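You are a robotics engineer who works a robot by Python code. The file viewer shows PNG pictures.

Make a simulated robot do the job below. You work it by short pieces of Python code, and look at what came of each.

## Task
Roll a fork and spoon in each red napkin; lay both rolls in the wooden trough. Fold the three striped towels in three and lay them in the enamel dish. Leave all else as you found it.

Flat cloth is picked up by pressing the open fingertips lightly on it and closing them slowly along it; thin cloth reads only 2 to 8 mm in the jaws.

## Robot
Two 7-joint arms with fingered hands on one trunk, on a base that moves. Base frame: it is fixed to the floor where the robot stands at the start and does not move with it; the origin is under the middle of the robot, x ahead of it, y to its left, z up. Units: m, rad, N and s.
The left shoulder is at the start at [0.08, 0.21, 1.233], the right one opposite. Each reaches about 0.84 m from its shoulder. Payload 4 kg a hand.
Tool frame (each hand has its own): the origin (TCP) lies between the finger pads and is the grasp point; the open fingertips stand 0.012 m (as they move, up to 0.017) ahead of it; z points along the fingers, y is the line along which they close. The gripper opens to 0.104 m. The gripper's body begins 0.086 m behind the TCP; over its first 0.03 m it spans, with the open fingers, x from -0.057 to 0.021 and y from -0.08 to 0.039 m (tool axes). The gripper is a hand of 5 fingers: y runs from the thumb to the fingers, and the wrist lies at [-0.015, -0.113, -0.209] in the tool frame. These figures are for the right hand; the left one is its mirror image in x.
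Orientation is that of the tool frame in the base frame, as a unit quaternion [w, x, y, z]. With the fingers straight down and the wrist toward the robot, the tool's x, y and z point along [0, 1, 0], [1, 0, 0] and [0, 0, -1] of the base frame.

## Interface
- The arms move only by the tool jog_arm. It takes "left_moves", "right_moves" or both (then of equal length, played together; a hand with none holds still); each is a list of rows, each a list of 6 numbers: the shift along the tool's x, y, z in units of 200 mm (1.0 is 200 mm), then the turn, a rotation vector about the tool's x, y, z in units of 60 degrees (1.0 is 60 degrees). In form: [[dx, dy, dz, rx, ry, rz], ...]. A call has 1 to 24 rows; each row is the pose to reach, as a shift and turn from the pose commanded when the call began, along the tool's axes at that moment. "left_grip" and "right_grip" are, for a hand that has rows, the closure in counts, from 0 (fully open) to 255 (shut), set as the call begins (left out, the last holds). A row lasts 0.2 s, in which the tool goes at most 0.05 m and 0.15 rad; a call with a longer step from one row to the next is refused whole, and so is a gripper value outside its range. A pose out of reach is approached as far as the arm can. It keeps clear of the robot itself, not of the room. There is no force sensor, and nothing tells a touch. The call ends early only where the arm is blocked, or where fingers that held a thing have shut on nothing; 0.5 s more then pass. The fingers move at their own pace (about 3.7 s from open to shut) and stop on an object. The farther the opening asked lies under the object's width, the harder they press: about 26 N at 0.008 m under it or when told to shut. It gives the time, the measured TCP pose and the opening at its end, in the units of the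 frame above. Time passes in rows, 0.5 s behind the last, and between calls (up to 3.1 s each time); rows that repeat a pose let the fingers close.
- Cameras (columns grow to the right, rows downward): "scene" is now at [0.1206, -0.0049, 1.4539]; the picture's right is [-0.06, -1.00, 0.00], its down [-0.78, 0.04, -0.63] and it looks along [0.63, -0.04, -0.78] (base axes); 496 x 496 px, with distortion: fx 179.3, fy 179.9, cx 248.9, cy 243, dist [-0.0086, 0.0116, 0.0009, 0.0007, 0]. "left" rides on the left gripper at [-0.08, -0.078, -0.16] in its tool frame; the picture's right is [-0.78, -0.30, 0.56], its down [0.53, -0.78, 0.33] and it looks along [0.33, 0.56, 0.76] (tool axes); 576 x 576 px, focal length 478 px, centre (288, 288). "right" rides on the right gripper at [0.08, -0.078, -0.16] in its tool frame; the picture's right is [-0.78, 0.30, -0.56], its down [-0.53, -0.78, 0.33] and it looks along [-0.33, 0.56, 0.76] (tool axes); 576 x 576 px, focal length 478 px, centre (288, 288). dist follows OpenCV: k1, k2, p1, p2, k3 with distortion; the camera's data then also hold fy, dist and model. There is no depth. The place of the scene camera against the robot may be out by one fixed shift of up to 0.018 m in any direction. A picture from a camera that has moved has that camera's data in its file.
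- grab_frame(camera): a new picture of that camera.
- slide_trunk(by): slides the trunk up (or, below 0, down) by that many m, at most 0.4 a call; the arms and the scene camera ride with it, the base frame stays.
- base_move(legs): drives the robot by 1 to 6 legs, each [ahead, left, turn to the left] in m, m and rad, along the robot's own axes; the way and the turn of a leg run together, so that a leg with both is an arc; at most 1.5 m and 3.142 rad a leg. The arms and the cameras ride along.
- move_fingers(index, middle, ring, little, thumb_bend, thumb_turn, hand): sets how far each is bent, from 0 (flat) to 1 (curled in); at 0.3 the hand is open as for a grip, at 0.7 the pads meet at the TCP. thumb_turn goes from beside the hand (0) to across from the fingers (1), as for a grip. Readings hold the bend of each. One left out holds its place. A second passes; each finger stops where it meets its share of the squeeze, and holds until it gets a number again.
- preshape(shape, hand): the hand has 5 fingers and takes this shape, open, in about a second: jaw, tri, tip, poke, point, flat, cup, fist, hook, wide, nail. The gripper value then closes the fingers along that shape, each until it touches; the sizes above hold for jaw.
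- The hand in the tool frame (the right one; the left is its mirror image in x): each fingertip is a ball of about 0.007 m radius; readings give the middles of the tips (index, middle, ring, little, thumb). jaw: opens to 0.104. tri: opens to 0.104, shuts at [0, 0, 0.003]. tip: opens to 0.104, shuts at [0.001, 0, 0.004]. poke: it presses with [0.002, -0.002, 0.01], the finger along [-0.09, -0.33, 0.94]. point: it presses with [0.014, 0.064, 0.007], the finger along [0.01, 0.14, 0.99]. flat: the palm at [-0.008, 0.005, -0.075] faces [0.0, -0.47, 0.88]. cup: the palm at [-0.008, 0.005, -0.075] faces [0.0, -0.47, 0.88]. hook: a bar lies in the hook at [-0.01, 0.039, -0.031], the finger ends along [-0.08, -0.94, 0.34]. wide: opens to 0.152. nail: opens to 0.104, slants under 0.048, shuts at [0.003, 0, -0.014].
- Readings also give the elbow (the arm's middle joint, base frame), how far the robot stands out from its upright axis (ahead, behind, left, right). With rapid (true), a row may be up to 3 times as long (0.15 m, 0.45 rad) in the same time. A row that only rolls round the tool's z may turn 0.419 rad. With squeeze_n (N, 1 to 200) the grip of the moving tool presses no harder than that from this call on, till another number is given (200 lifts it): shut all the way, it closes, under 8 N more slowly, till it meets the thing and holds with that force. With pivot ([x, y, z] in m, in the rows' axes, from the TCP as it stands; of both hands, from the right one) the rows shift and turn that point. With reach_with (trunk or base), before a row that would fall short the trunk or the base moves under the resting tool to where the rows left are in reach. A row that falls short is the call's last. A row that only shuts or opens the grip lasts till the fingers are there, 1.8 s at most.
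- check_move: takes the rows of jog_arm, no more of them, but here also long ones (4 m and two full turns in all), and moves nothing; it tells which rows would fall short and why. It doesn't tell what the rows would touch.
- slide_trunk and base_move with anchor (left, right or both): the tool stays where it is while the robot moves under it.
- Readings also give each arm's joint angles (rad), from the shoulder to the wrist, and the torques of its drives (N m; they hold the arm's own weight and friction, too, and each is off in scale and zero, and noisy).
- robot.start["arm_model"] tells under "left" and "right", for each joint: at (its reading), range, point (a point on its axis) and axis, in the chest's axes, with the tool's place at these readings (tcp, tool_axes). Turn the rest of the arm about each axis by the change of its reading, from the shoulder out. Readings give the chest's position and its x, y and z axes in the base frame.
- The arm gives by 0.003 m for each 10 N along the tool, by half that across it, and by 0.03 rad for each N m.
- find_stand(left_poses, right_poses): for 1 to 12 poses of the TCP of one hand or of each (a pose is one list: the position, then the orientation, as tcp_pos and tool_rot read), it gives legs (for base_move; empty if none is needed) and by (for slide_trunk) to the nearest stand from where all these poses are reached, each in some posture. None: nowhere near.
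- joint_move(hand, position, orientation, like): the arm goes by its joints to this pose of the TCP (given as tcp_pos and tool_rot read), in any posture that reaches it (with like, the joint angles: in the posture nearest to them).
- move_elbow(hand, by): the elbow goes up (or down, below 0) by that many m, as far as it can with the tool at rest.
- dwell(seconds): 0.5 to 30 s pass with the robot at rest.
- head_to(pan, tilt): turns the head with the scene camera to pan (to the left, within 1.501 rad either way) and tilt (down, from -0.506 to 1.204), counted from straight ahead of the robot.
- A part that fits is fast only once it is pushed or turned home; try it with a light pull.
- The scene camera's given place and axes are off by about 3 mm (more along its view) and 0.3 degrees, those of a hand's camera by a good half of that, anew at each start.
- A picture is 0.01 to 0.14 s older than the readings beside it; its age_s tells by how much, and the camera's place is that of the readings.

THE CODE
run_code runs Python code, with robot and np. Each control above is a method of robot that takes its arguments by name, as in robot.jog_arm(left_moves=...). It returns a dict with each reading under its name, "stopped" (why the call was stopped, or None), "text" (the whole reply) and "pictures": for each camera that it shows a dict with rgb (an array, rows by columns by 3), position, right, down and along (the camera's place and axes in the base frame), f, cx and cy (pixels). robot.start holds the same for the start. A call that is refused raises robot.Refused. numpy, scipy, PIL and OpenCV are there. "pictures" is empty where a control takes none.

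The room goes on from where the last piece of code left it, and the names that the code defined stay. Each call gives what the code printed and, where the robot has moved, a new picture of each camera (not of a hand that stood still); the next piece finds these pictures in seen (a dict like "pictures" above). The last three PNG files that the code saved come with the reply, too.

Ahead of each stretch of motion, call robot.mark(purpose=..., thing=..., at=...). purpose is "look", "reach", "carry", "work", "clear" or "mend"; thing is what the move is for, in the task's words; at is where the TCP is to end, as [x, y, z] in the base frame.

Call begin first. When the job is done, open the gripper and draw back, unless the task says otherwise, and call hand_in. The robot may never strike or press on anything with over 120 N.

Request:
begin()

```text
The code runs in /workdir/runs/start0.
time: 0.0
left_tcp_pos: [0.5322, 0.2595, 1.0698]
left_tool_rot: [-0.001, 0.707, 0.707, -0.001]
left_opening: 0.1037
left_shape: jaw
left_bend: [0.3, 0.3, 0.3, 0.3, 0.3, 0.97]
left_fingertips: [[-0.0062, 0.0578, 0.0032], [0.0111, 0.0593, 0.004], [0.0282, 0.0599, -0.0002], [0.0425, 0.0575, -0.0192], [0.0001, -0.059, 0.0023]]
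left_joint angles: [0.853, 1.089, -0.901, 1.784, 0.773, -1.695, 0.452]
left_joint torques: [0.06, 16.09, 5.33, 3.47, -0.28, 0.69, 0.09]
left_elbow: [0.239, 0.416, 1.083]
right_tcp_pos: [0.4237, -0.2039, 1.0089]
right_tool_rot: [-0.001, 0.707, 0.707, -0.001]
right_opening: 0.1037
right_shape: jaw
right_bend: [0.3, 0.3, 0.3, 0.3, 0.3, 0.97]
right_fingertips: [[0.0062, 0.0583, 0.0033], [-0.0106, 0.0592, 0.0039], [-0.0275, 0.0591, 0.0001], [-0.0426, 0.0576, -0.0191], [-0.0004, -0.0584, 0.0022]]
right_joint angles: [1.082, 0.937, -1.288, 2.231, 0.658, -1.7, 0.752]
right_joint torques: [0.26, 7.23, 3.26, 2.04, -0.6, 0.71, 0.01]
right_elbow: [0.175, -0.43, 1.051]
trunk travel left (down, up): [-0.608, 0.232]
robot x, y, heading: [0.0, 0.0005, -0.0]
stands out: [0.61, 0.27, 0.49, 0.5]
chest position: [0.0029, 0.0001, 1.2325]
chest axes: [[1.0, 0.0, -0.0024], [0.0, 1.0, -0.0001], [0.0024, 0.0001, 1.0]]
head pan, tilt: [-0.058, 0.892]
at 0 s; pictures: scene, right, left
```

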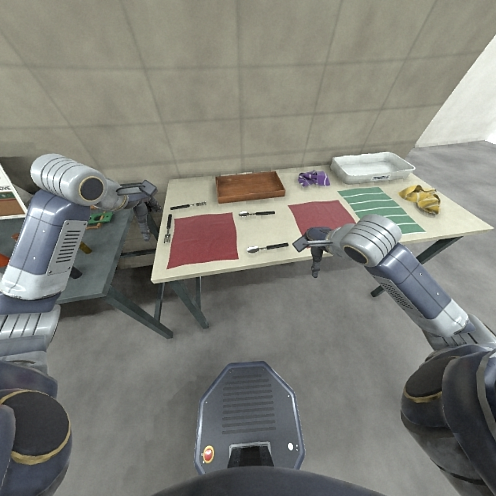

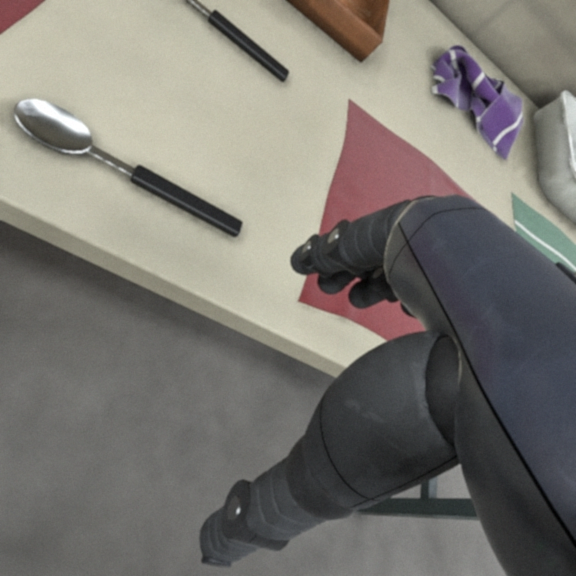

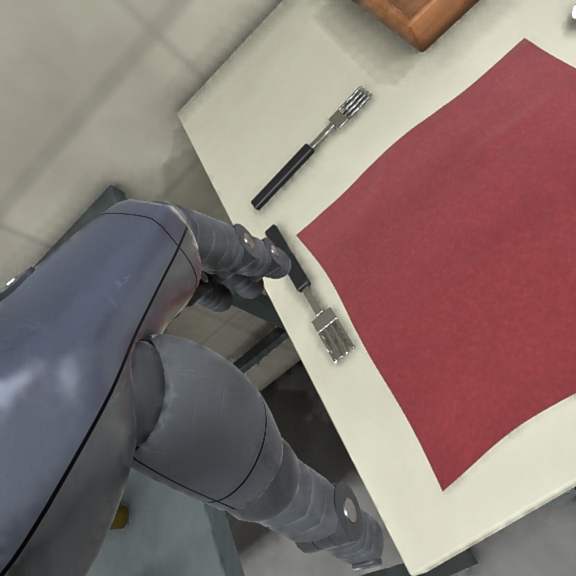

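```python
import numpy as np, cv2, json
from PIL import Image
S=robot.start
print(S.keys())
for k,v in S['pictures'].items():
    print(k,{a:(b if a!='rgb' else b.shape) for a,b in v.items()})
print(S['arm_model'])
im=S['pictures']['scene']['rgb']
Image.fromarray(im[130:310,130:496]).resize((366*4,180*4),Image.LANCZOS).save('a.png')
print([m for m in dir(robot) if not m.startswith('_')])
```

```text
dict_keys(['stopped', 'text', 'time', 'left_tcp_pos', 'left_tool_rot', 'left_opening', 'left_shape', 'left_bend', 'left_fingertips', 'left_joint angles', 'left_joint torques', 'left_elbow', 'right_tcp_pos', 'right_tool_rot', 'right_opening', 'right_shape', 'right_bend', 'right_fingertips', 'right_joint angles', 'right_joint torques', 'right_elbow', 'trunk travel left (down, up)', 'robot x, y, heading', 'stands out', 'chest position', 'chest axes', 'head pan, tilt', 'pictures', 'arm_model'])
scene {'position': array([ 0.1206, -0.0049,  1.4539]), 'right': array([-5.750e-02, -9.983e-01,  2.000e-04]), 'down': array([-0.7781,  0.0447, -0.6265]), 'along': array([ 0.6255, -0.0362, -0.7794]), 'f': 179.3, 'cx': 248.9, 'cy': 243.0, 'fy': 179.9, 'dist': array([-0.0086,  0.0116,  0.0009,  0.0007,  0.    ]), 'model': 'radial', 'age_s': 0.042, 'rgb': (496, 496, 3)}
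right {'position': array([ 0.3463, -0.1233,  1.1686]), 'right': array([ 0.2959, -0.7755,  0.5577]), 'down': array([-0.7784, -0.5341, -0.3299]), 'along': array([ 0.5538, -0.3364, -0.7618]), 'f': 478.5, 'cx': 288.0, 'cy': 288.0, 'age_s': 0.018, 'rgb': (576, 576, 3)}
left {'position': array([0.455 , 0.1796, 1.231 ]), 'right': array([-0.2983, -0.7771, -0.5543]), 'down': array([-0.7767,  0.5352, -0.3321]), 'along': array([ 0.5548,  0.3314, -0.7631]), 'f': 478.5, 'cx': 288.0, 'cy': 288.0, 'age_s': 0.042, 'rgb': (576, 576, 3)}
{'left': {'at': [0.85294, 1.08961, -0.90024, 1.78408, 0.77266, -1.69471, 0.45256], 'range': [[-1.8675, 1.8675], [-1.15192, 2.16421], [-2.56563, 2.56563], [0.03491, 2.56563], [-2.86234, 2.86234], [-2.00713, 2.00713], [-3.00197, 3.00197]], 'point': [[0.0769, 0.2099, 0.0703], [0.0771, 0.2099, 0.0003], [0.1297, 0.27, -0.0412], [0.2368, 0.4162, -0.1492], [0.2832, 0.3628, -0.0813], [0.4131, 0.2744, 0.0488], [0.4554, 0.2744, -0.0069]], 'axis': [[-0.0024, -0.0001, 1.0], [0.7532, -0.6578, 0.0017], [-0.5842, -0.6677, 0.4615], [0.2311, -0.6819, -0.694], [-0.6367, 0.4334, -0.6378], [-0.348, -0.8996, -0.2638], [-0.6041, 0.0, 0.7969]], 'slides': [False, False, False, False, False, False, False], 'tcp': [0.5272, 0.2594, -0.1601], 'tool_axes': [[-0.0005, 1.0, -0.0004], [1.0, 0.0005, 0.0029], [0.0029, -0.0004, -1.0]]}, 'right': {'at': [1.08263, 0.93777, -1.28875, 2.22983, 0.65712, -1.70013, 0.75171], 'range': [[-1.8675, 1.8675], [-1.15192, 2.16421], [-2.56563, 2.56563], [0.03491, 2.56563], [-2.86234, 2.86234], [-2.00713, 2.00713], [-3.00197, 3.00197]], 'point': [[0.0769, -0.2101, 0.0703], [0.0771, -0.2101, 0.0003], [0.1112, -0.2742, -0.0529], [0.1724, -0.4298, -0.1815], [0.203, -0.3573, -0.123], [0.3048, -0.2191, -0.0127], [0.3471, -0.2191, -0.0684]], 'axis': [[0.0024, 0.0001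, -1.0], [-0.8832, -0.4689, -0.0021], [0.3795, -0.7121, -0.5907], [0.0189, -0.6324, 0.7744], [0.4989, 0.6772, 0.5408], [0.5442, -0.7305, 0.4126], [0.6044, 0.0003, -0.7967]], 'slides': [False, False, False, False, False, False, False], 'tcp': [0.4189, -0.2041, -0.2215], 'tool_axes': [[-0.0002, 1.0, 0.0003], [1.0, 0.0002, 0.0033], [0.0033, 0.0003, -1.0]]}}
['Refused', 'start']
at 0 s; pictures: a.png
```

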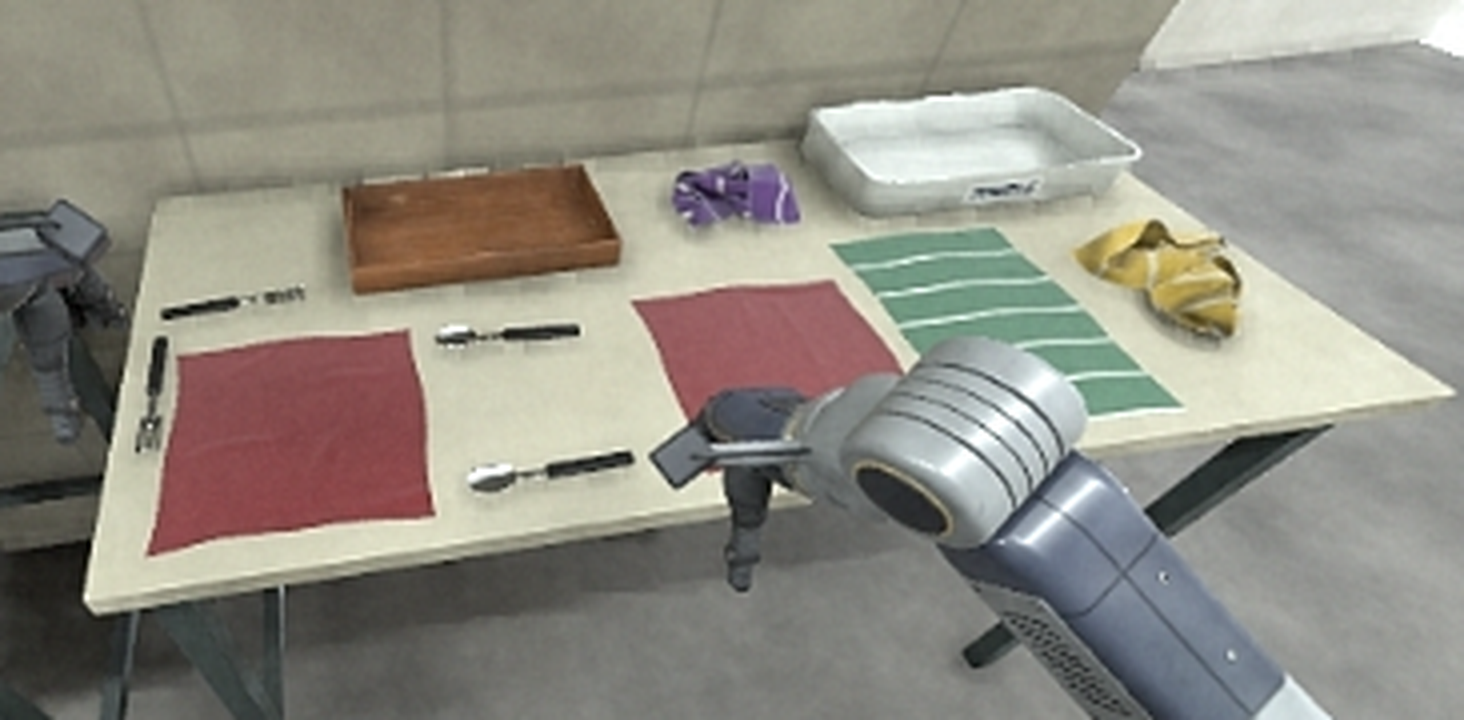

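```python
from scipy.spatial.transform import Rotation as Rot
def ray(c,u,v):
    fy=c.get('fy',c['f'])
    if 'dist' in c:
        K=np.array([[c['f'],0,c['cx']],[0,fy,c['cy']],[0,0,1]])
        x,y=cv2.undistortPoints(np.array([[[u,v]]],float),K,np.array(c['dist'],float))[0,0]
    else: x,y=(u-c['cx'])/c['f'],(v-c['cy'])/fy
    d=np.array(c['along'])+x*np.array(c['right'])+y*np.array(c['down'])
    return np.array(c['position'],float),d/np.linalg.norm(d)
def onz(c,u,v,z):
    p,d=ray(c,u,v); return p+d*(z-p[2])/d[2]
def proj(c,P):
    P=np.atleast_2d(P).astype(float)-c['position']
    x=P@c['right'];y=P@c['down'];z=P@c['along']
    x=x/z;y=y/z
    if 'dist' in c:
        k1,k2,p1,p2,k3=c['dist'];r2=x*x+y*y;g=1+k1*r2+k2*r2*r2+k3*r2**3
        x,y=x*g+2*p1*x*y+p2*(r2+2*x*x),y*g+p1*(r2+2*y*y)+2*p2*x*y
    return np.stack([x*c['f']+c['cx'],y*c.get('fy',c['f'])+c['cy']],1)
def tri(*obs):
    A=np.zeros((3,3));b=np.zeros(3);rs=[]
    for c,u,v in obs:
        p,d=ray(c,u,v);M=np.eye(3)-np.outer(d,d);A+=M;b+=M@p;rs.append((p,M))
    X=np.linalg.solve(A,b);return X,[round(float(np.linalg.norm(M@(X-p))),4) for p,M in rs]
def crop(c,u0,v0,u1,v1,s=4,fn='a.png',step=20):
    im=np.array(Image.fromarray(c['rgb'][v0:v1,u0:u1]).resize(((u1-u0)*s,(v1-v0)*s),Image.BICUBIC))
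    for u in range((u0//step+1)*step,u1,step):
        x=int((u-u0+.5)*s);cv2.line(im,(x,0),(x,8),(255,255,0),1);cv2.putText(im,str(u),(x-12,20),0,.38,(0,0,255),1)
    for v in range((v0//step+1)*step,v1,step):
        y=int((v-v0+.5)*s);cv2.line(im,(0,y),(8,y),(255,255,0),1);cv2.putText(im,str(v),(10,y+4),0,.38,(0,0,255),1)
    Image.fromarray(im).save(fn)
np.set_printoptions(precision=4,suppress=True,linewidth=150)
P0=S['pictures'];sc,cl,cr=P0['scene'],P0['left'],P0['right']
def z4(x,y): return (130+(x+.5)/4-.5,130+(y+.5)/4-.5)
print('nap1 far left',tri((sc,*z4(178,356)),(cl,297,235)))
print('nap1 far right',tri((sc,*z4(409,329)),(cl,526,38)))
print('nap1 near left',tri((sc,*z4(147,555)),(cl,443,491)))
print('table far left',tri((sc,*z4(157,198)),(cl,178,114)))
print('nap2 far left',tri((sc,*z4(632,301)),(cr,350,98)))
print('spoon end',tri((sc,*z4(634,457)),(cr,240,229)))
print('spoon end',tri((sc,*z4(580,329)),(cr,286,76)))
print('green',tri((sc,*z4(831,245)),(cr,512,192)))
```

```text
nap1 far left (array([0.768 , 0.3114, 0.863 ]), [0.005, 0.005])
nap1 far right (array([0.7955, 0.0393, 0.8653]), [0.0021, 0.0021])
nap1 near left (array([0.499 , 0.2911, 0.8498]), [0.0037, 0.0037])
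table far left (array([1.0162, 0.3756, 0.9147]), [0.0025, 0.0025])
nap2 far left (array([ 0.8141, -0.2389,  0.8782]), [0.0012, 0.0012])
spoon end (array([ 0.5785, -0.1957,  0.8717]), [0.0037, 0.0037])
spoon end (array([ 0.7703, -0.1677,  0.8755]), [0.0015, 0.0015])
green (array([ 0.9303, -0.5347,  0.8681]), [0.0031, 0.0031])
at 0 s; pictures: none, as the robot has not moved
```

```python
from scipy.optimize import least_squares
pairs=[(z4(178,356),cl,(297,235),0),(z4(409,329),cl,(526,38),0),(z4(147,555),cl,(443,491),0),(z4(632,301),cr,(350,98),0),(z4(634,457),cr,(240,229),0.005),(z4(580,329),cr,(286,76),0.005),(z4(831,245),cr,(512,192),0),(z4(162,315),cl,(255,207),0.005),(z4(160,337),cl,(270,228),0.005),(z4(355,294),cl,(421,51),0),(z4(620,264),cr,(362,61),0),(z4(468,480),cr,(14,112),0.008)]
def res(p):
    c=dict(sc);c['position']=sc['position']+p[:3];r=[]
    for uv,ch,uv2,dz in pairs:
        X=onz(ch,*uv2,p[3]+dz); r+=list(proj(c,X)[0]-uv)
    return np.r_[r,p[:3]/0.02]
o=least_squares(res,[0,0,0,.86]);print(o.x,o.fun.round(1))
crop(sc,140,160,320,300,8,'a.png',10);crop(sc,280,140,496,260,7,'b.png',10)
```

```text
[ 0.0105 -0.004  -0.0041  0.8609] [ 0.2 -0.3 -0.1  0.1 -0.3  0.  -0.1 -0.3 -0.2 -0.4 -0.3 -0.  -0.5 -0.5  0.2  0.1  0.5  0.  -0.1 -0.2 -0.5 -0.4  1.   1.6  0.5 -0.2 -0.2]
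at 0 s; pictures: a.png, b.png
```

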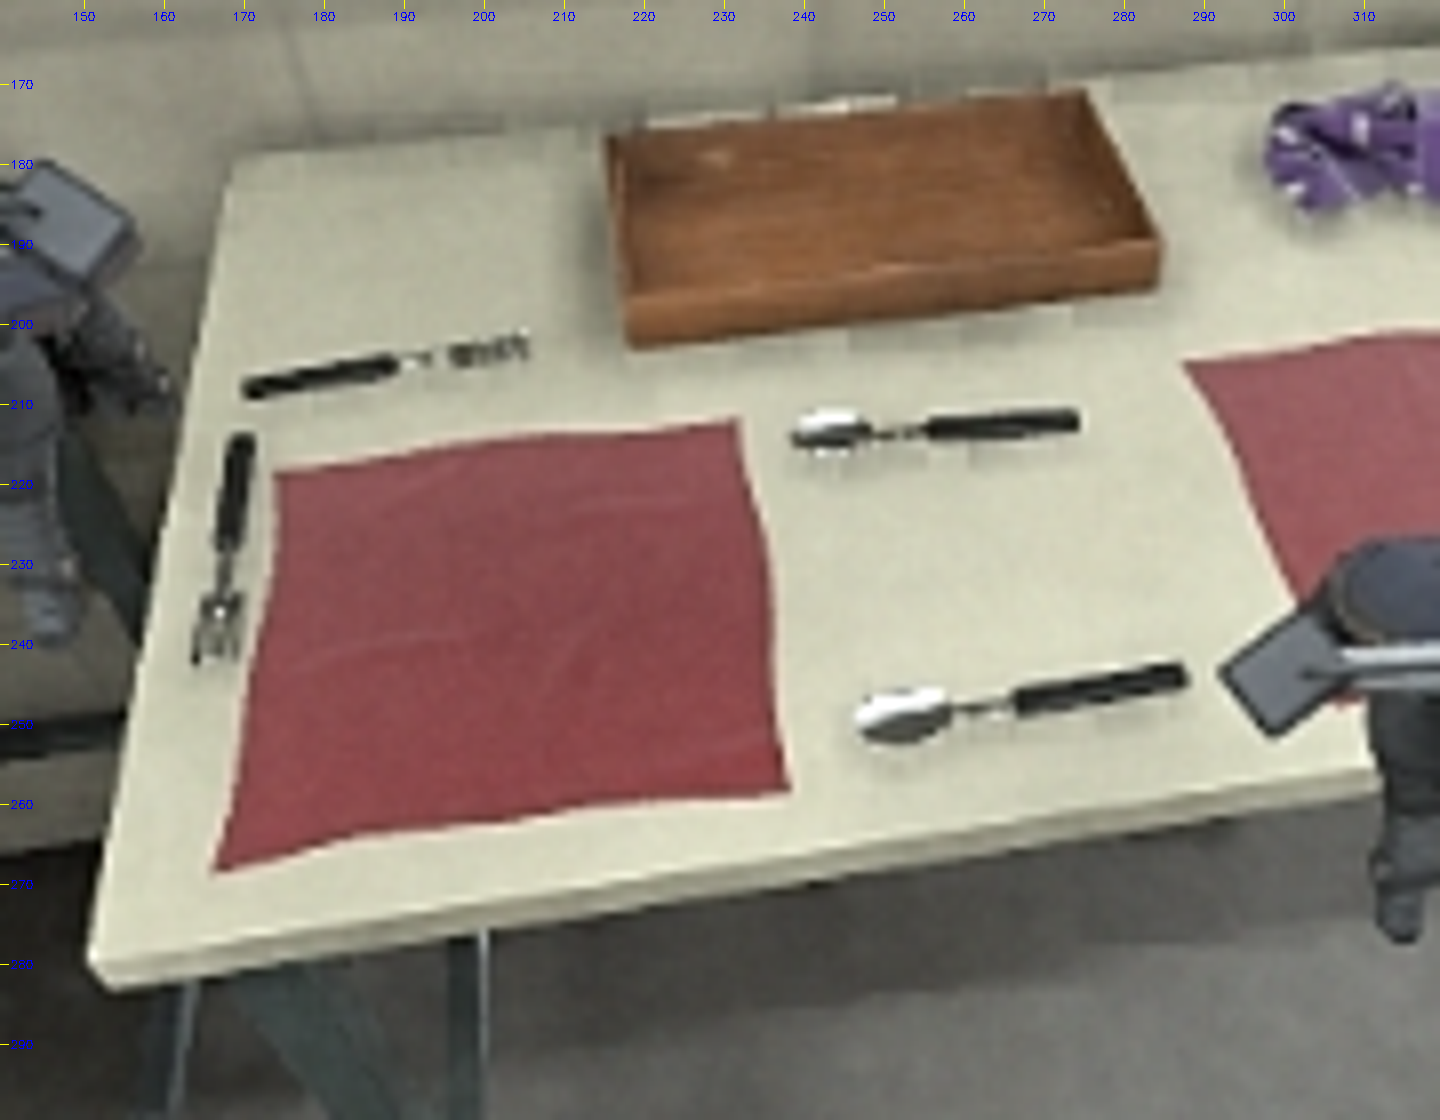

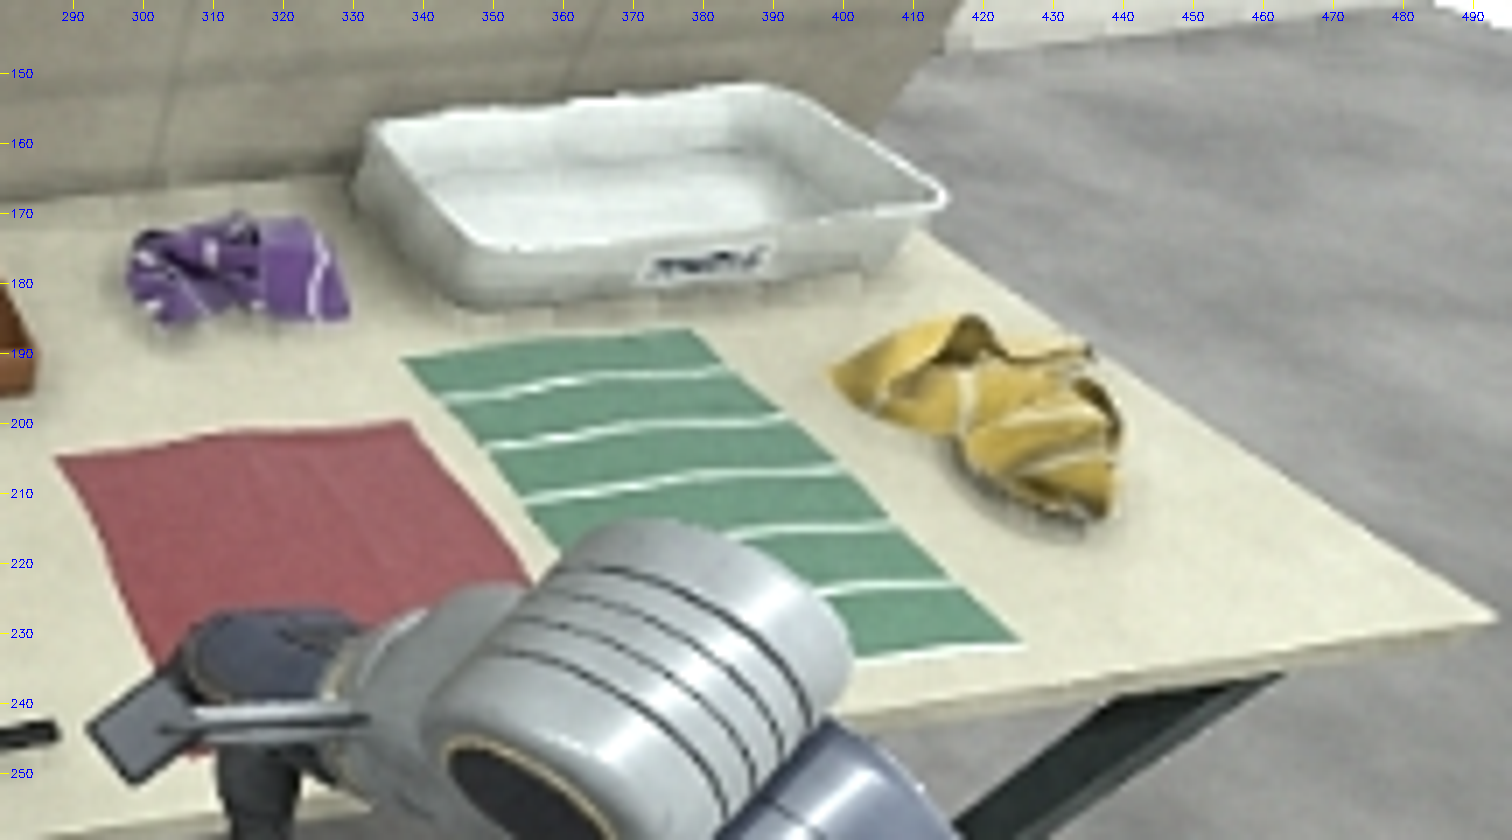

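```python
ZT=0.861
OFF=o.x[:3].copy()
def fixs(c):
    c=dict(c);c['position']=np.array(c['position'])+OFF;return c
def top(c,x0,x1,y0,y1,z=None,ppm=800,fn='a.png',grid=0.1,pts=None):
    z=ZT if z is None else z
    xs=np.arange(x1,x0,-1/ppm);ys=np.arange(y1,y0,-1/ppm)
    X,Y=np.meshgrid(xs,ys,indexing='ij')
    P=np.stack([X.ravel(),Y.ravel(),np.full(X.size,z)],1)
    uv=proj(c,P);bad=((P-c['position'])@c['along'])<0.02;uv[bad]=-10
    uv=uv.reshape(X.shape+(2,)).astype(np.float32)
    im=cv2.remap(np.ascontiguousarray(c['rgb']),uv[...,0],uv[...,1],cv2.INTER_CUBIC)
    raw=im.copy()
    if grid:
        ov=im.copy()
        for x in np.arange(np.ceil(x0/grid)*grid,x1,grid):
            r=int(round((x1-x)*ppm));cv2.line(ov,(0,r),(im.shape[1],r),(0,120,255),1);cv2.putText(im,'%.2f'%x,(2,r-2),0,.4,(0,0,255),1);cv2.putText(ov,'%.2f'%x,(2,r-2),0,.4,(0,0,255),1)
        for y in np.arange(np.ceil(y0/grid)*grid,y1,grid):
            q=int(round((y1-y)*ppm));cv2.line(ov,(q,0),(q,im.shape[0]),(0,120,255),1);cv2.putText(im,'%.2f'%y,(q+2,12),0,.4,(0,0,255),1);cv2.putText(ov,'%.2f'%y,(q+2,12),0,.4,(0,0,255),1)
        im=cv2.addWeighted(im,.65,ov,.35,0)
    if pts is not None:
        for p in pts: cv2.circle(im,(int(round((y1-p[1])*ppm)),int(round((x1-p[0])*ppm))),3,(0,255,0),-1)
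    if fn: Image.fromarray(im).save(fn)
    return raw
_=top(fixs(sc),0.35,1.35,-1.25,0.55,ppm=850)
_=top(cl,0.4,1.15,-0.1,0.5,ppm=1400,fn='b.png',grid=.05)
_=top(cr,0.4,1.25,-0.7,0.1,ppm=1200,fn='c.png',grid=.05)
```

```text
at 0 s; pictures: a.png, b.png, c.png
```

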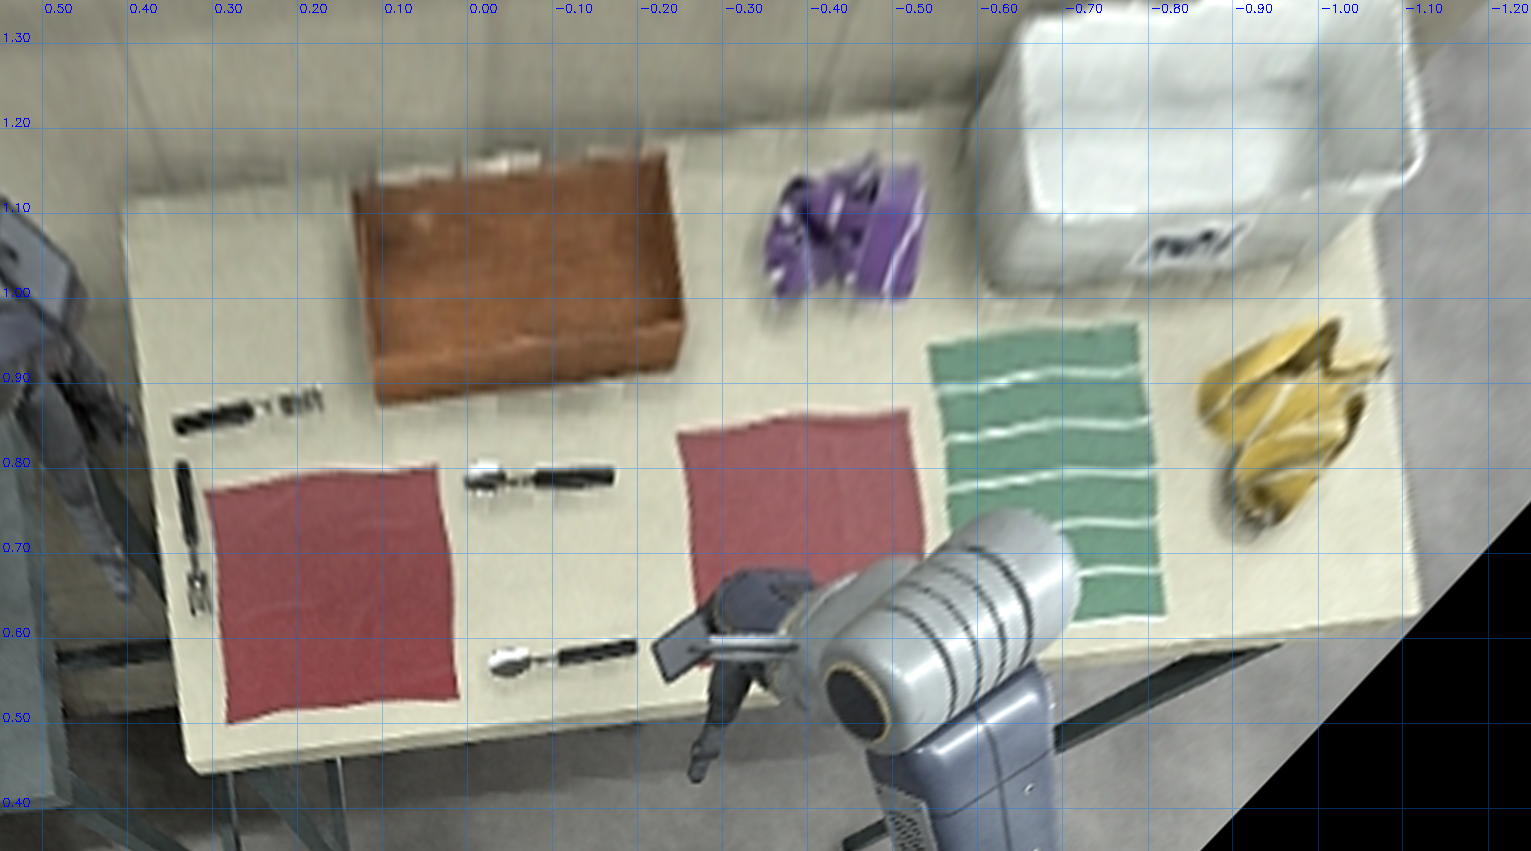

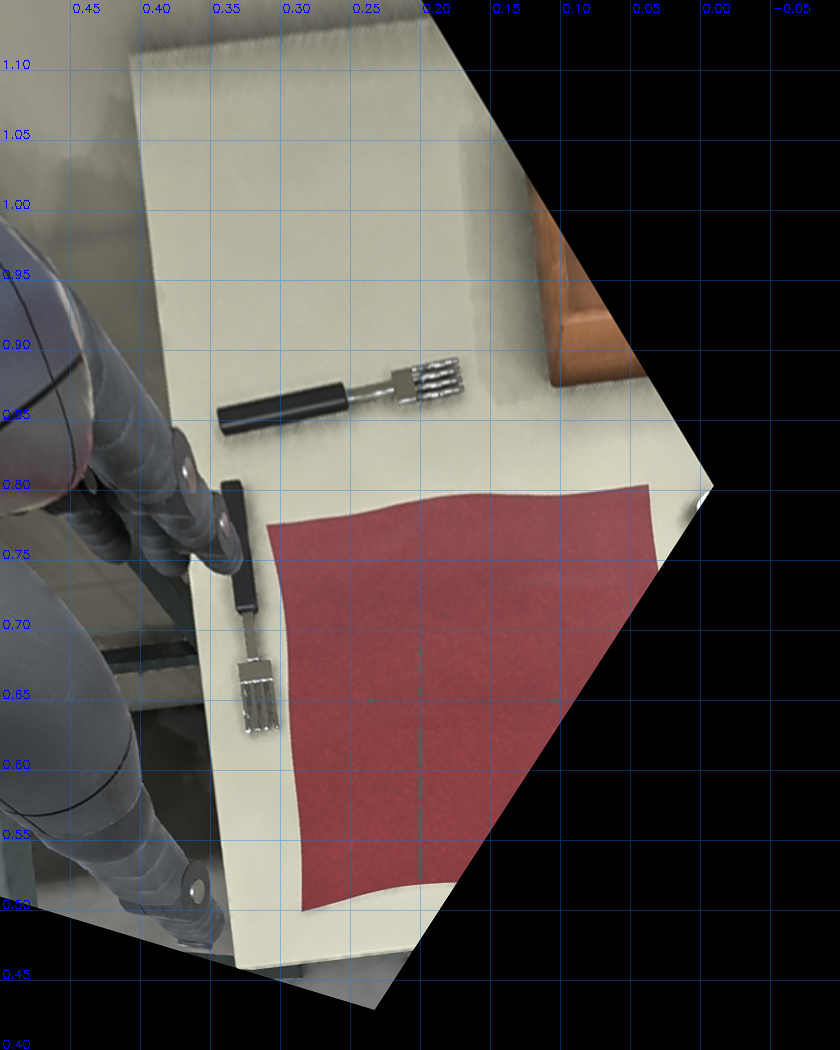

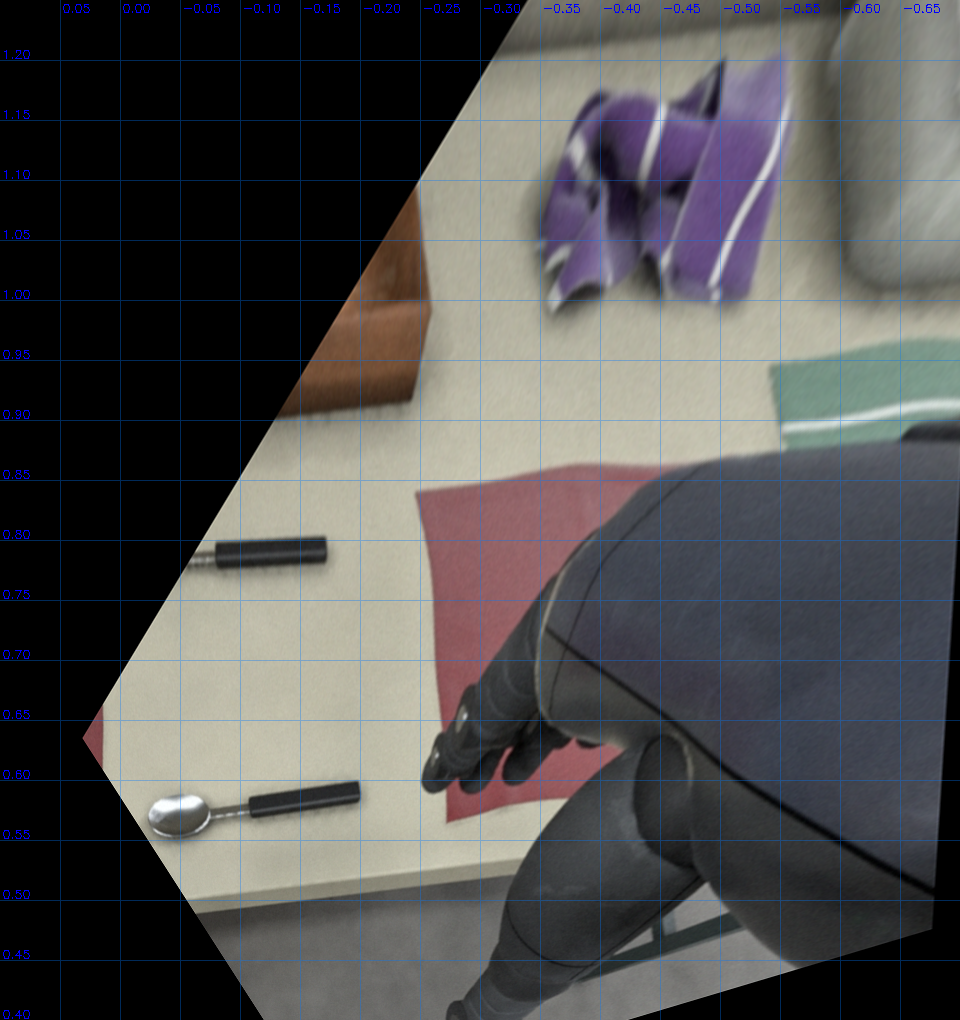

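```python
s=fixs(sc)
print('foot L',onz(s,205,327,0),'foot other table',onz(s,170,337,0),'foot R',onz(s,373,295,0))
for z in (.2,.3,.4): print('base front',z,onz(s,248,362,z),onz(s,200,405,z))
c0=onz(cl,411,574,ZT);c1=onz(cl,178,114,ZT);print(c0,c1,onz(s,493,228.5,ZT))
crop(cl,230,70,400,380,4,'a.png');crop(cr,0,0,320,260,4,'b.png');crop(sc,0,120,260,400,4,'c.png')
```

```text
foot L [0.5045 0.3015 0.    ] foot other table [0.4509 0.5508 0.    ] foot R [ 0.6768 -1.0867  0.    ]
base front 0.2 [ 0.2476 -0.0103  0.2   ] [0.078  0.2483 0.2   ]
base front 0.3 [ 0.2383 -0.0102  0.3   ] [0.0822 0.2277 0.3   ]
base front 0.4 [ 0.2289 -0.0101  0.4   ] [0.0865 0.2071 0.4   ]
[0.4597 0.3309 0.861 ] [1.1059 0.4063 0.861 ] [ 0.6252 -1.1135  0.861 ]
at 0 s; pictures: a.png, b.png, c.png
```

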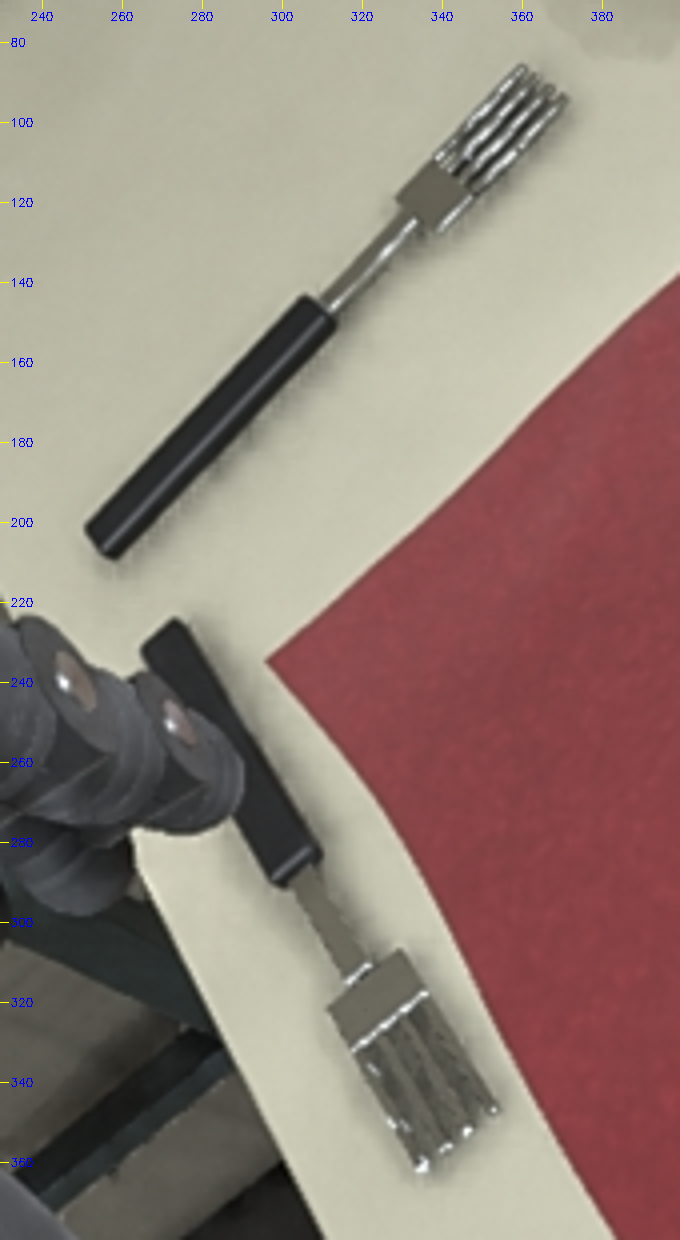

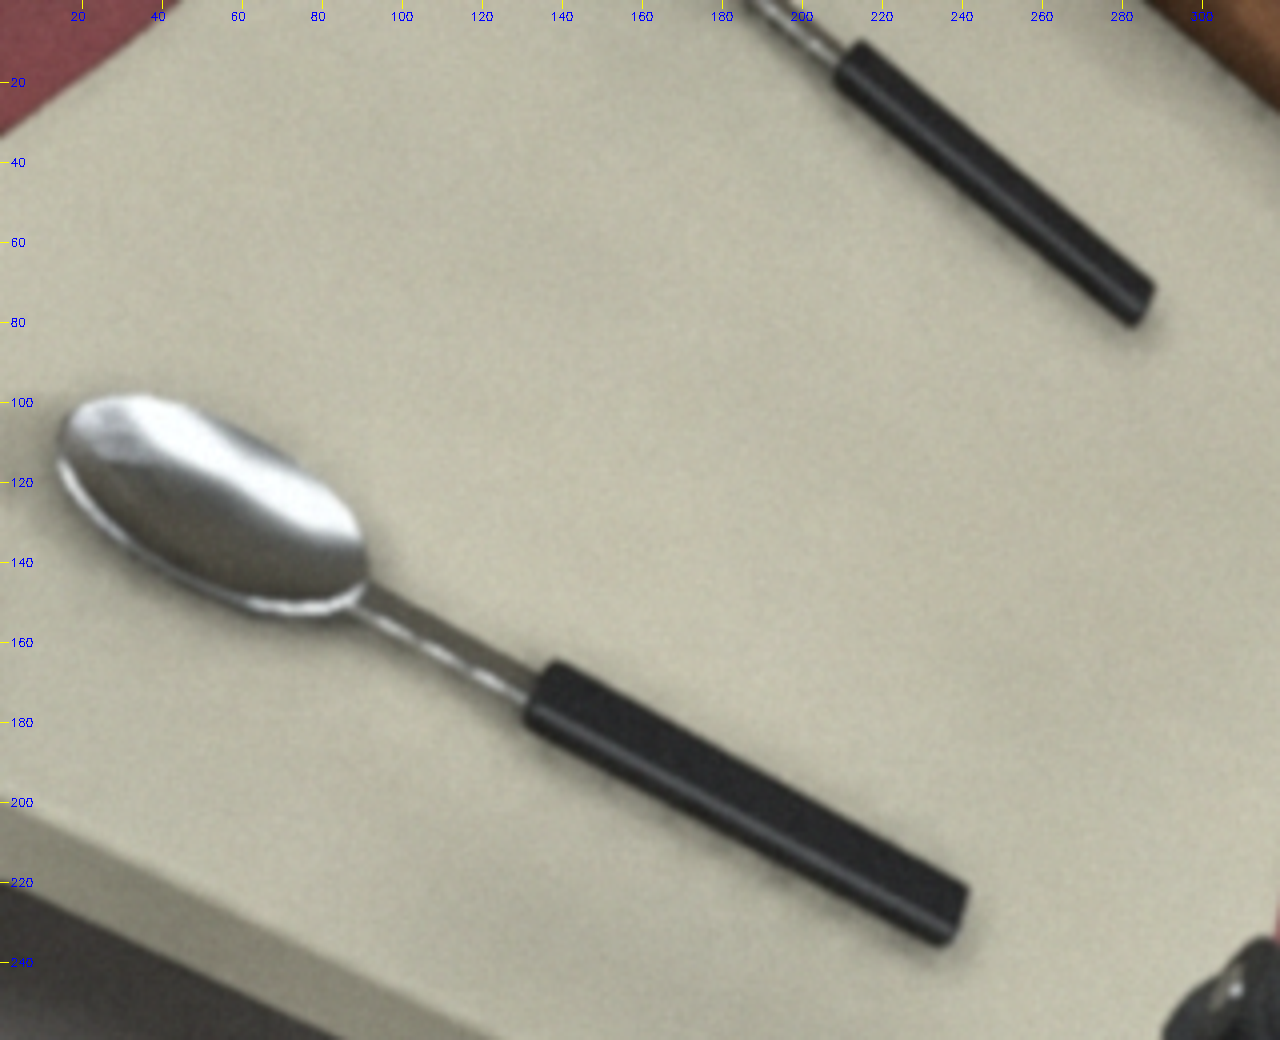

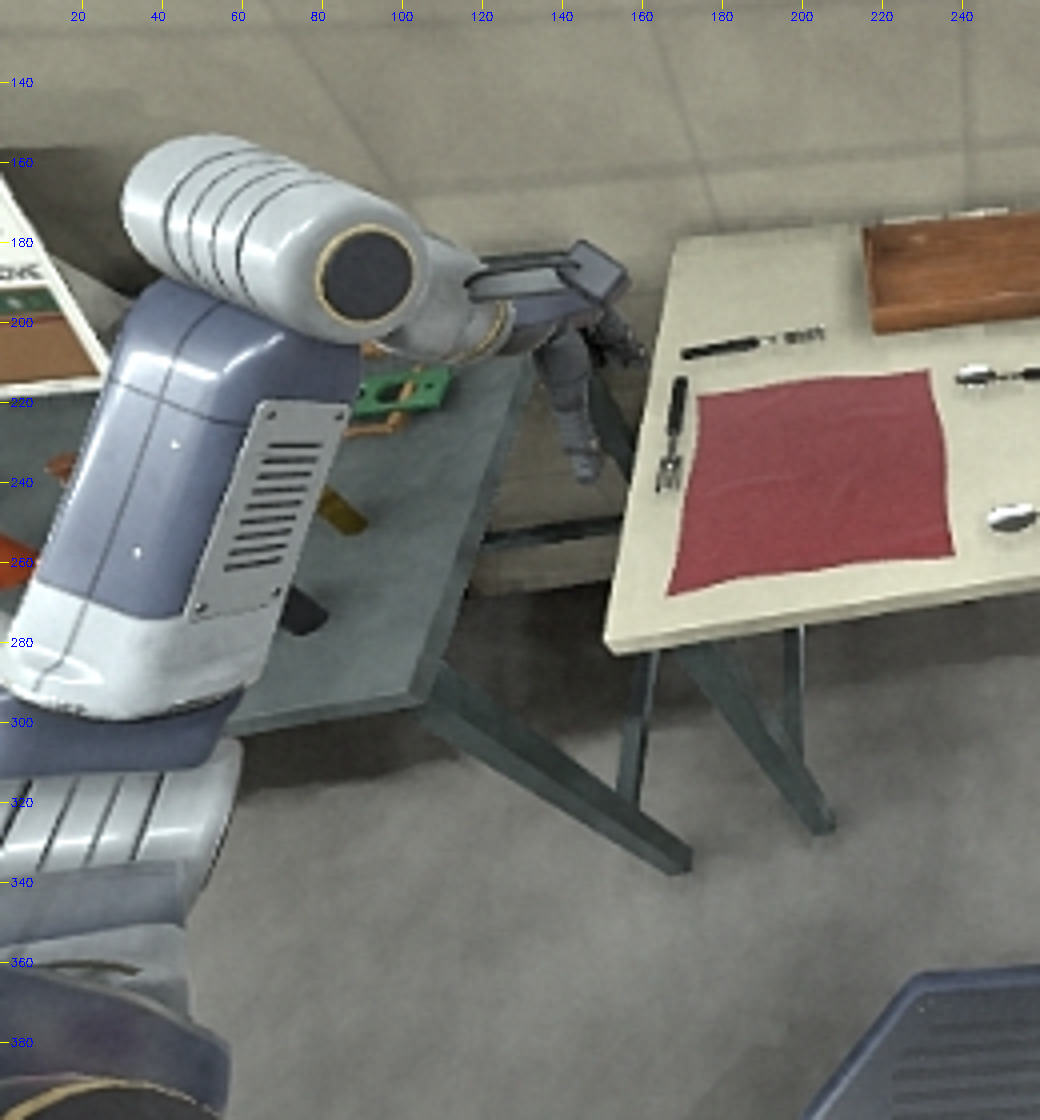

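```python
TH=0.115; O=np.array([0.4597,0.3309])
A_=np.array([np.cos(TH),np.sin(TH),0]);L_=np.array([-np.sin(TH),np.cos(TH),0]);UP=np.array([0,0,1.])
def W(a,l,h=0): return np.array([O[0],O[1],ZT])+a*A_+l*L_+h*UP
def T(P): 
    d=np.asarray(P,float)-np.array([O[0],O[1],ZT]);return np.stack([d@A_,d@L_,d@UP],-1)
R0=Rot.from_matrix(np.array([[0,1,0],[1,0,0],[0,0,-1.]]).T)
def RT(yaw=0,pitch=0,roll=0):
    return Rot.from_euler('z',TH+np.radians(yaw))*Rot.from_euler('y',np.radians(pitch))*Rot.from_euler('x',np.radians(roll))*R0
def q2R(q): return Rot.from_quat([q[1],q[2],q[3],q[0]])
def R2q(R): q=R.as_quat();return [q[3],q[0],q[1],q[2]]
def ypr(R):
    e=(R*R0.inv()).as_euler('ZYX');e[0]-=TH;return np.degrees(e).round(1)
def px(c,u,v,h=0): return T(onz(c,u,v,ZT+h))
def ttop(c,a0,a1,l0,l1,h=0,ppm=1500,fn='a.png',grid=0.05,pts=None):
    xs=np.arange(a1,a0,-1/ppm);ys=np.arange(l1,l0,-1/ppm)
    X,Y=np.meshgrid(xs,ys,indexing='ij')
    P=W(0,0,h)+X.reshape(-1,1)*A_+Y.reshape(-1,1)*L_
    uv=proj(c,P);bad=((P-c['position'])@c['along'])<0.02;uv[bad]=-10
    uv=uv.reshape(X.shape+(2,)).astype(np.float32)
    im=cv2.remap(np.ascontiguousarray(c['rgb']),uv[...,0],uv[...,1],cv2.INTER_CUBIC)
    if grid:
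        ov=im.copy()
        for x in np.arange(np.ceil(a0/grid)*grid,a1,grid):
            r=int(round((a1-x)*ppm));cv2.line(ov,(0,r),(im.shape[1],r),(0,160,255),1)
            for J in(im,ov):cv2.putText(J,'%.2f'%x,(2,r-2),0,.42,(0,60,255),1)
        for y in np.arange(np.ceil(l0/grid)*grid,l1,grid):
            q=int(round((l1-y)*ppm));cv2.line(ov,(q,0),(q,im.shape[0]),(0,160,255),1)
            for J in(im,ov):cv2.putText(J,'%.2f'%y,(q+2,12),0,.42,(0,60,255),1)
        im=cv2.addWeighted(im,.65,ov,.35,0)
    if pts is not None:
        for p in pts: cv2.circle(im,(int(round((l1-p[1])*ppm)),int(round((a1-p[0])*ppm))),3,(0,255,0),-1)
    if fn: Image.fromarray(im).save(fn)
    return im
AM=S['arm_model']
def fk(h,q):
    m=AM[h];R=np.eye(3);t=np.zeros(3);pts=[]
    for i in range(7):
        p=np.array(m['point'][i]);ax=np.array(m['axis'][i]);ax=ax/np.linalg.norm(ax)
        pts.append(R@p+t)
        Ri=Rot.from_rotvec(ax*(q[i]-m['at'][i])).as_matrix()
        t=t+R@(p-Ri@p);R=R@Ri
    return R@np.array(m['tcp'])+t,R@np.array(m['tool_axes']).T,np.array(pts)
def ik(h,P,R,stand,q0=None):
    # stand=(a,l,chest z,yaw deg)
    C=W(stand[0],stand[1],0);C[2]=stand[2];Rc=Rot.from_euler('z',TH+np.radians(stand[3] if len(stand)>3 else 0)).as_matrix()
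    p=Rc.T@(P-C);Rm=Rc.T@R.as_matrix();rg=np.array(AM[h]['range']);q0=np.array(AM[h]['at'] if q0 is None else q0)
    def f(q):
        a,b,_=fk(h,q);return np.r_[(a-p)*10,Rot.from_matrix(b@Rm.T).as_rotvec()*2,0.01*(q-q0)]
    o=least_squares(f,np.clip(q0,rg[:,0]+.06,rg[:,1]-.06),bounds=(rg[:,0]+.05,rg[:,1]-.05))
    return o.x,np.linalg.norm(o.fun[:6])
print('robot',T([0,0,0]))
for n,c,uv,h in [('forkA end',cl,(254.5,204),.009),('forkA neck',cl,(309,146.5),.009),('forkA tip',cl,(366,89),.008),('forkB end',cl,(269,227),.009),('forkB neck',cl,(303.5,285),.009),('forkB tip',cl,(344,354),.008),('spD end',cr,(239,226),.009),('spD neck',cr,(135,170),.009),('spD tip',cr,(16,105),.008),('spC end',cr,(286,73),.009),('spC neck',cr,(212,13),.009),
 ('n1',cl,(296,235),0),('n1',cl,(526,38),0),('n1',cl,(443,491),0),('n1',s,(238.3,258.6),0),('n2',cr,(350,98),0),('n2',cr,(298,301),0),('n2',s,(338,199.8),0),('tr',cl,(421,51),0),('tr',cr,(362,61),0)]:
    print(n,px(c,*uv,h))
for cz in (1.233,1.33,1.43):
  for d in (0.38,0.48,0.58):
    print(cz,d,[(p,round(ik('right',W(-.3+d,-.2,.012),RT(0,p),(-.3,-.2,cz))[1],2)) for p in (-40,0,20,40,60,80)])
_=ttop(s,-.05,.75,-1.5,.05,ppm=1000,grid=.1)
```

```text
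robot [-0.4946 -0.276  -0.861 ]
forkA end [ 0.3795 -0.0369  0.009 ]
forkA neck [ 0.3877 -0.1238  0.009 ]
forkA tip [ 0.3938 -0.2069  0.008 ]
forkB end [ 0.337  -0.0383  0.009 ]
forkB neck [ 0.2473 -0.0396  0.009 ]
forkB tip [ 0.1628 -0.04    0.008 ]
spD end [ 0.0656 -0.5375  0.009 ]
spD neck [ 0.0619 -0.4492  0.009 ]
spD tip [ 0.0598 -0.3664  0.008 ]
spC end [ 0.2646 -0.5333  0.009 ]
spC neck [ 0.2684 -0.4456  0.009 ]
n1 [ 0.3106 -0.057   0.    ]
n1 [ 0.3066 -0.3318  0.    ]
n1 [ 0.0336 -0.0508  0.    ]
n1 [ 0.0307 -0.3266  0.    ]
n2 [ 0.3141 -0.6181  0.    ]
n2 [ 0.0351 -0.611   0.    ]
n2 [ 0.306 -0.89   0.   ]
tr [ 0.3878 -0.2712  0.    ]
tr [ 0.3918 -0.6236  0.    ]
1.233 0.38 [(-40, np.float64(0.0)), (0, np.float64(0.0)), (20, np.float64(0.0)), (40, np.float64(0.0)), (60, np.float64(0.0)), (80, np.float64(0.0))]
1.233 0.48 [(-40, np.float64(0.0)), (0, np.float64(0.0)), (20, np.float64(0.0)), (40, np.float64(0.0)), (60, np.float64(0.0)), (80, np.float64(0.4))]
1.233 0.58 [(-40, np.float64(0.0)), (0, np.float64(0.0)), (20, np.float64(0.0)), (40, np.float64(0.0)), (60, np.float64(0.51)), (80, np.float64(1.01))]
1.33 0.38 [(-40, np.float64(0.0)), (0, np.float64(0.0)), (20, np.float64(0.0)), (40, np.float64(0.0)), (60, np.float64(0.0)), (80, np.float64(0.09))]
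1.33 0.48 [(-40, np.float64(0.0)), (0, np.float64(0.0)), (20, np.float64(0.0)), (40, np.float64(0.0)), (60, np.float64(0.13)), (80, np.float64(0.63))]
1.33 0.58 [(-40, np.float64(0.0)), (0, np.float64(0.0)), (20, np.float64(0.0)), (40, np.float64(0.18)), (60, np.float64(0.69)), (80, np.float64(1.2))]
1.43 0.38 [(-40, np.float64(0.0)), (0, np.float64(0.0)), (20, np.float64(0.0)), (40, np.float64(0.0)), (60, np.float64(0.0)), (80, np.float64(0.45))]
1.43 0.48 [(-40, np.float64(0.0)), (0, np.float64(0.0)), (20, np.float64(0.0)), (40, np.float64(0.0)), (60, np.float64(0.43)), (80, np.float64(0.94))]
1.43 0.58 [(-40, np.float64(0.0)), (0, np.float64(0.0)), (20, np.float64(0.02)), (40, np.float64(0.48)), (60, np.float64(0.97)), (80, np.float64(1.47))]
at 0 s; pictures: a.png
```

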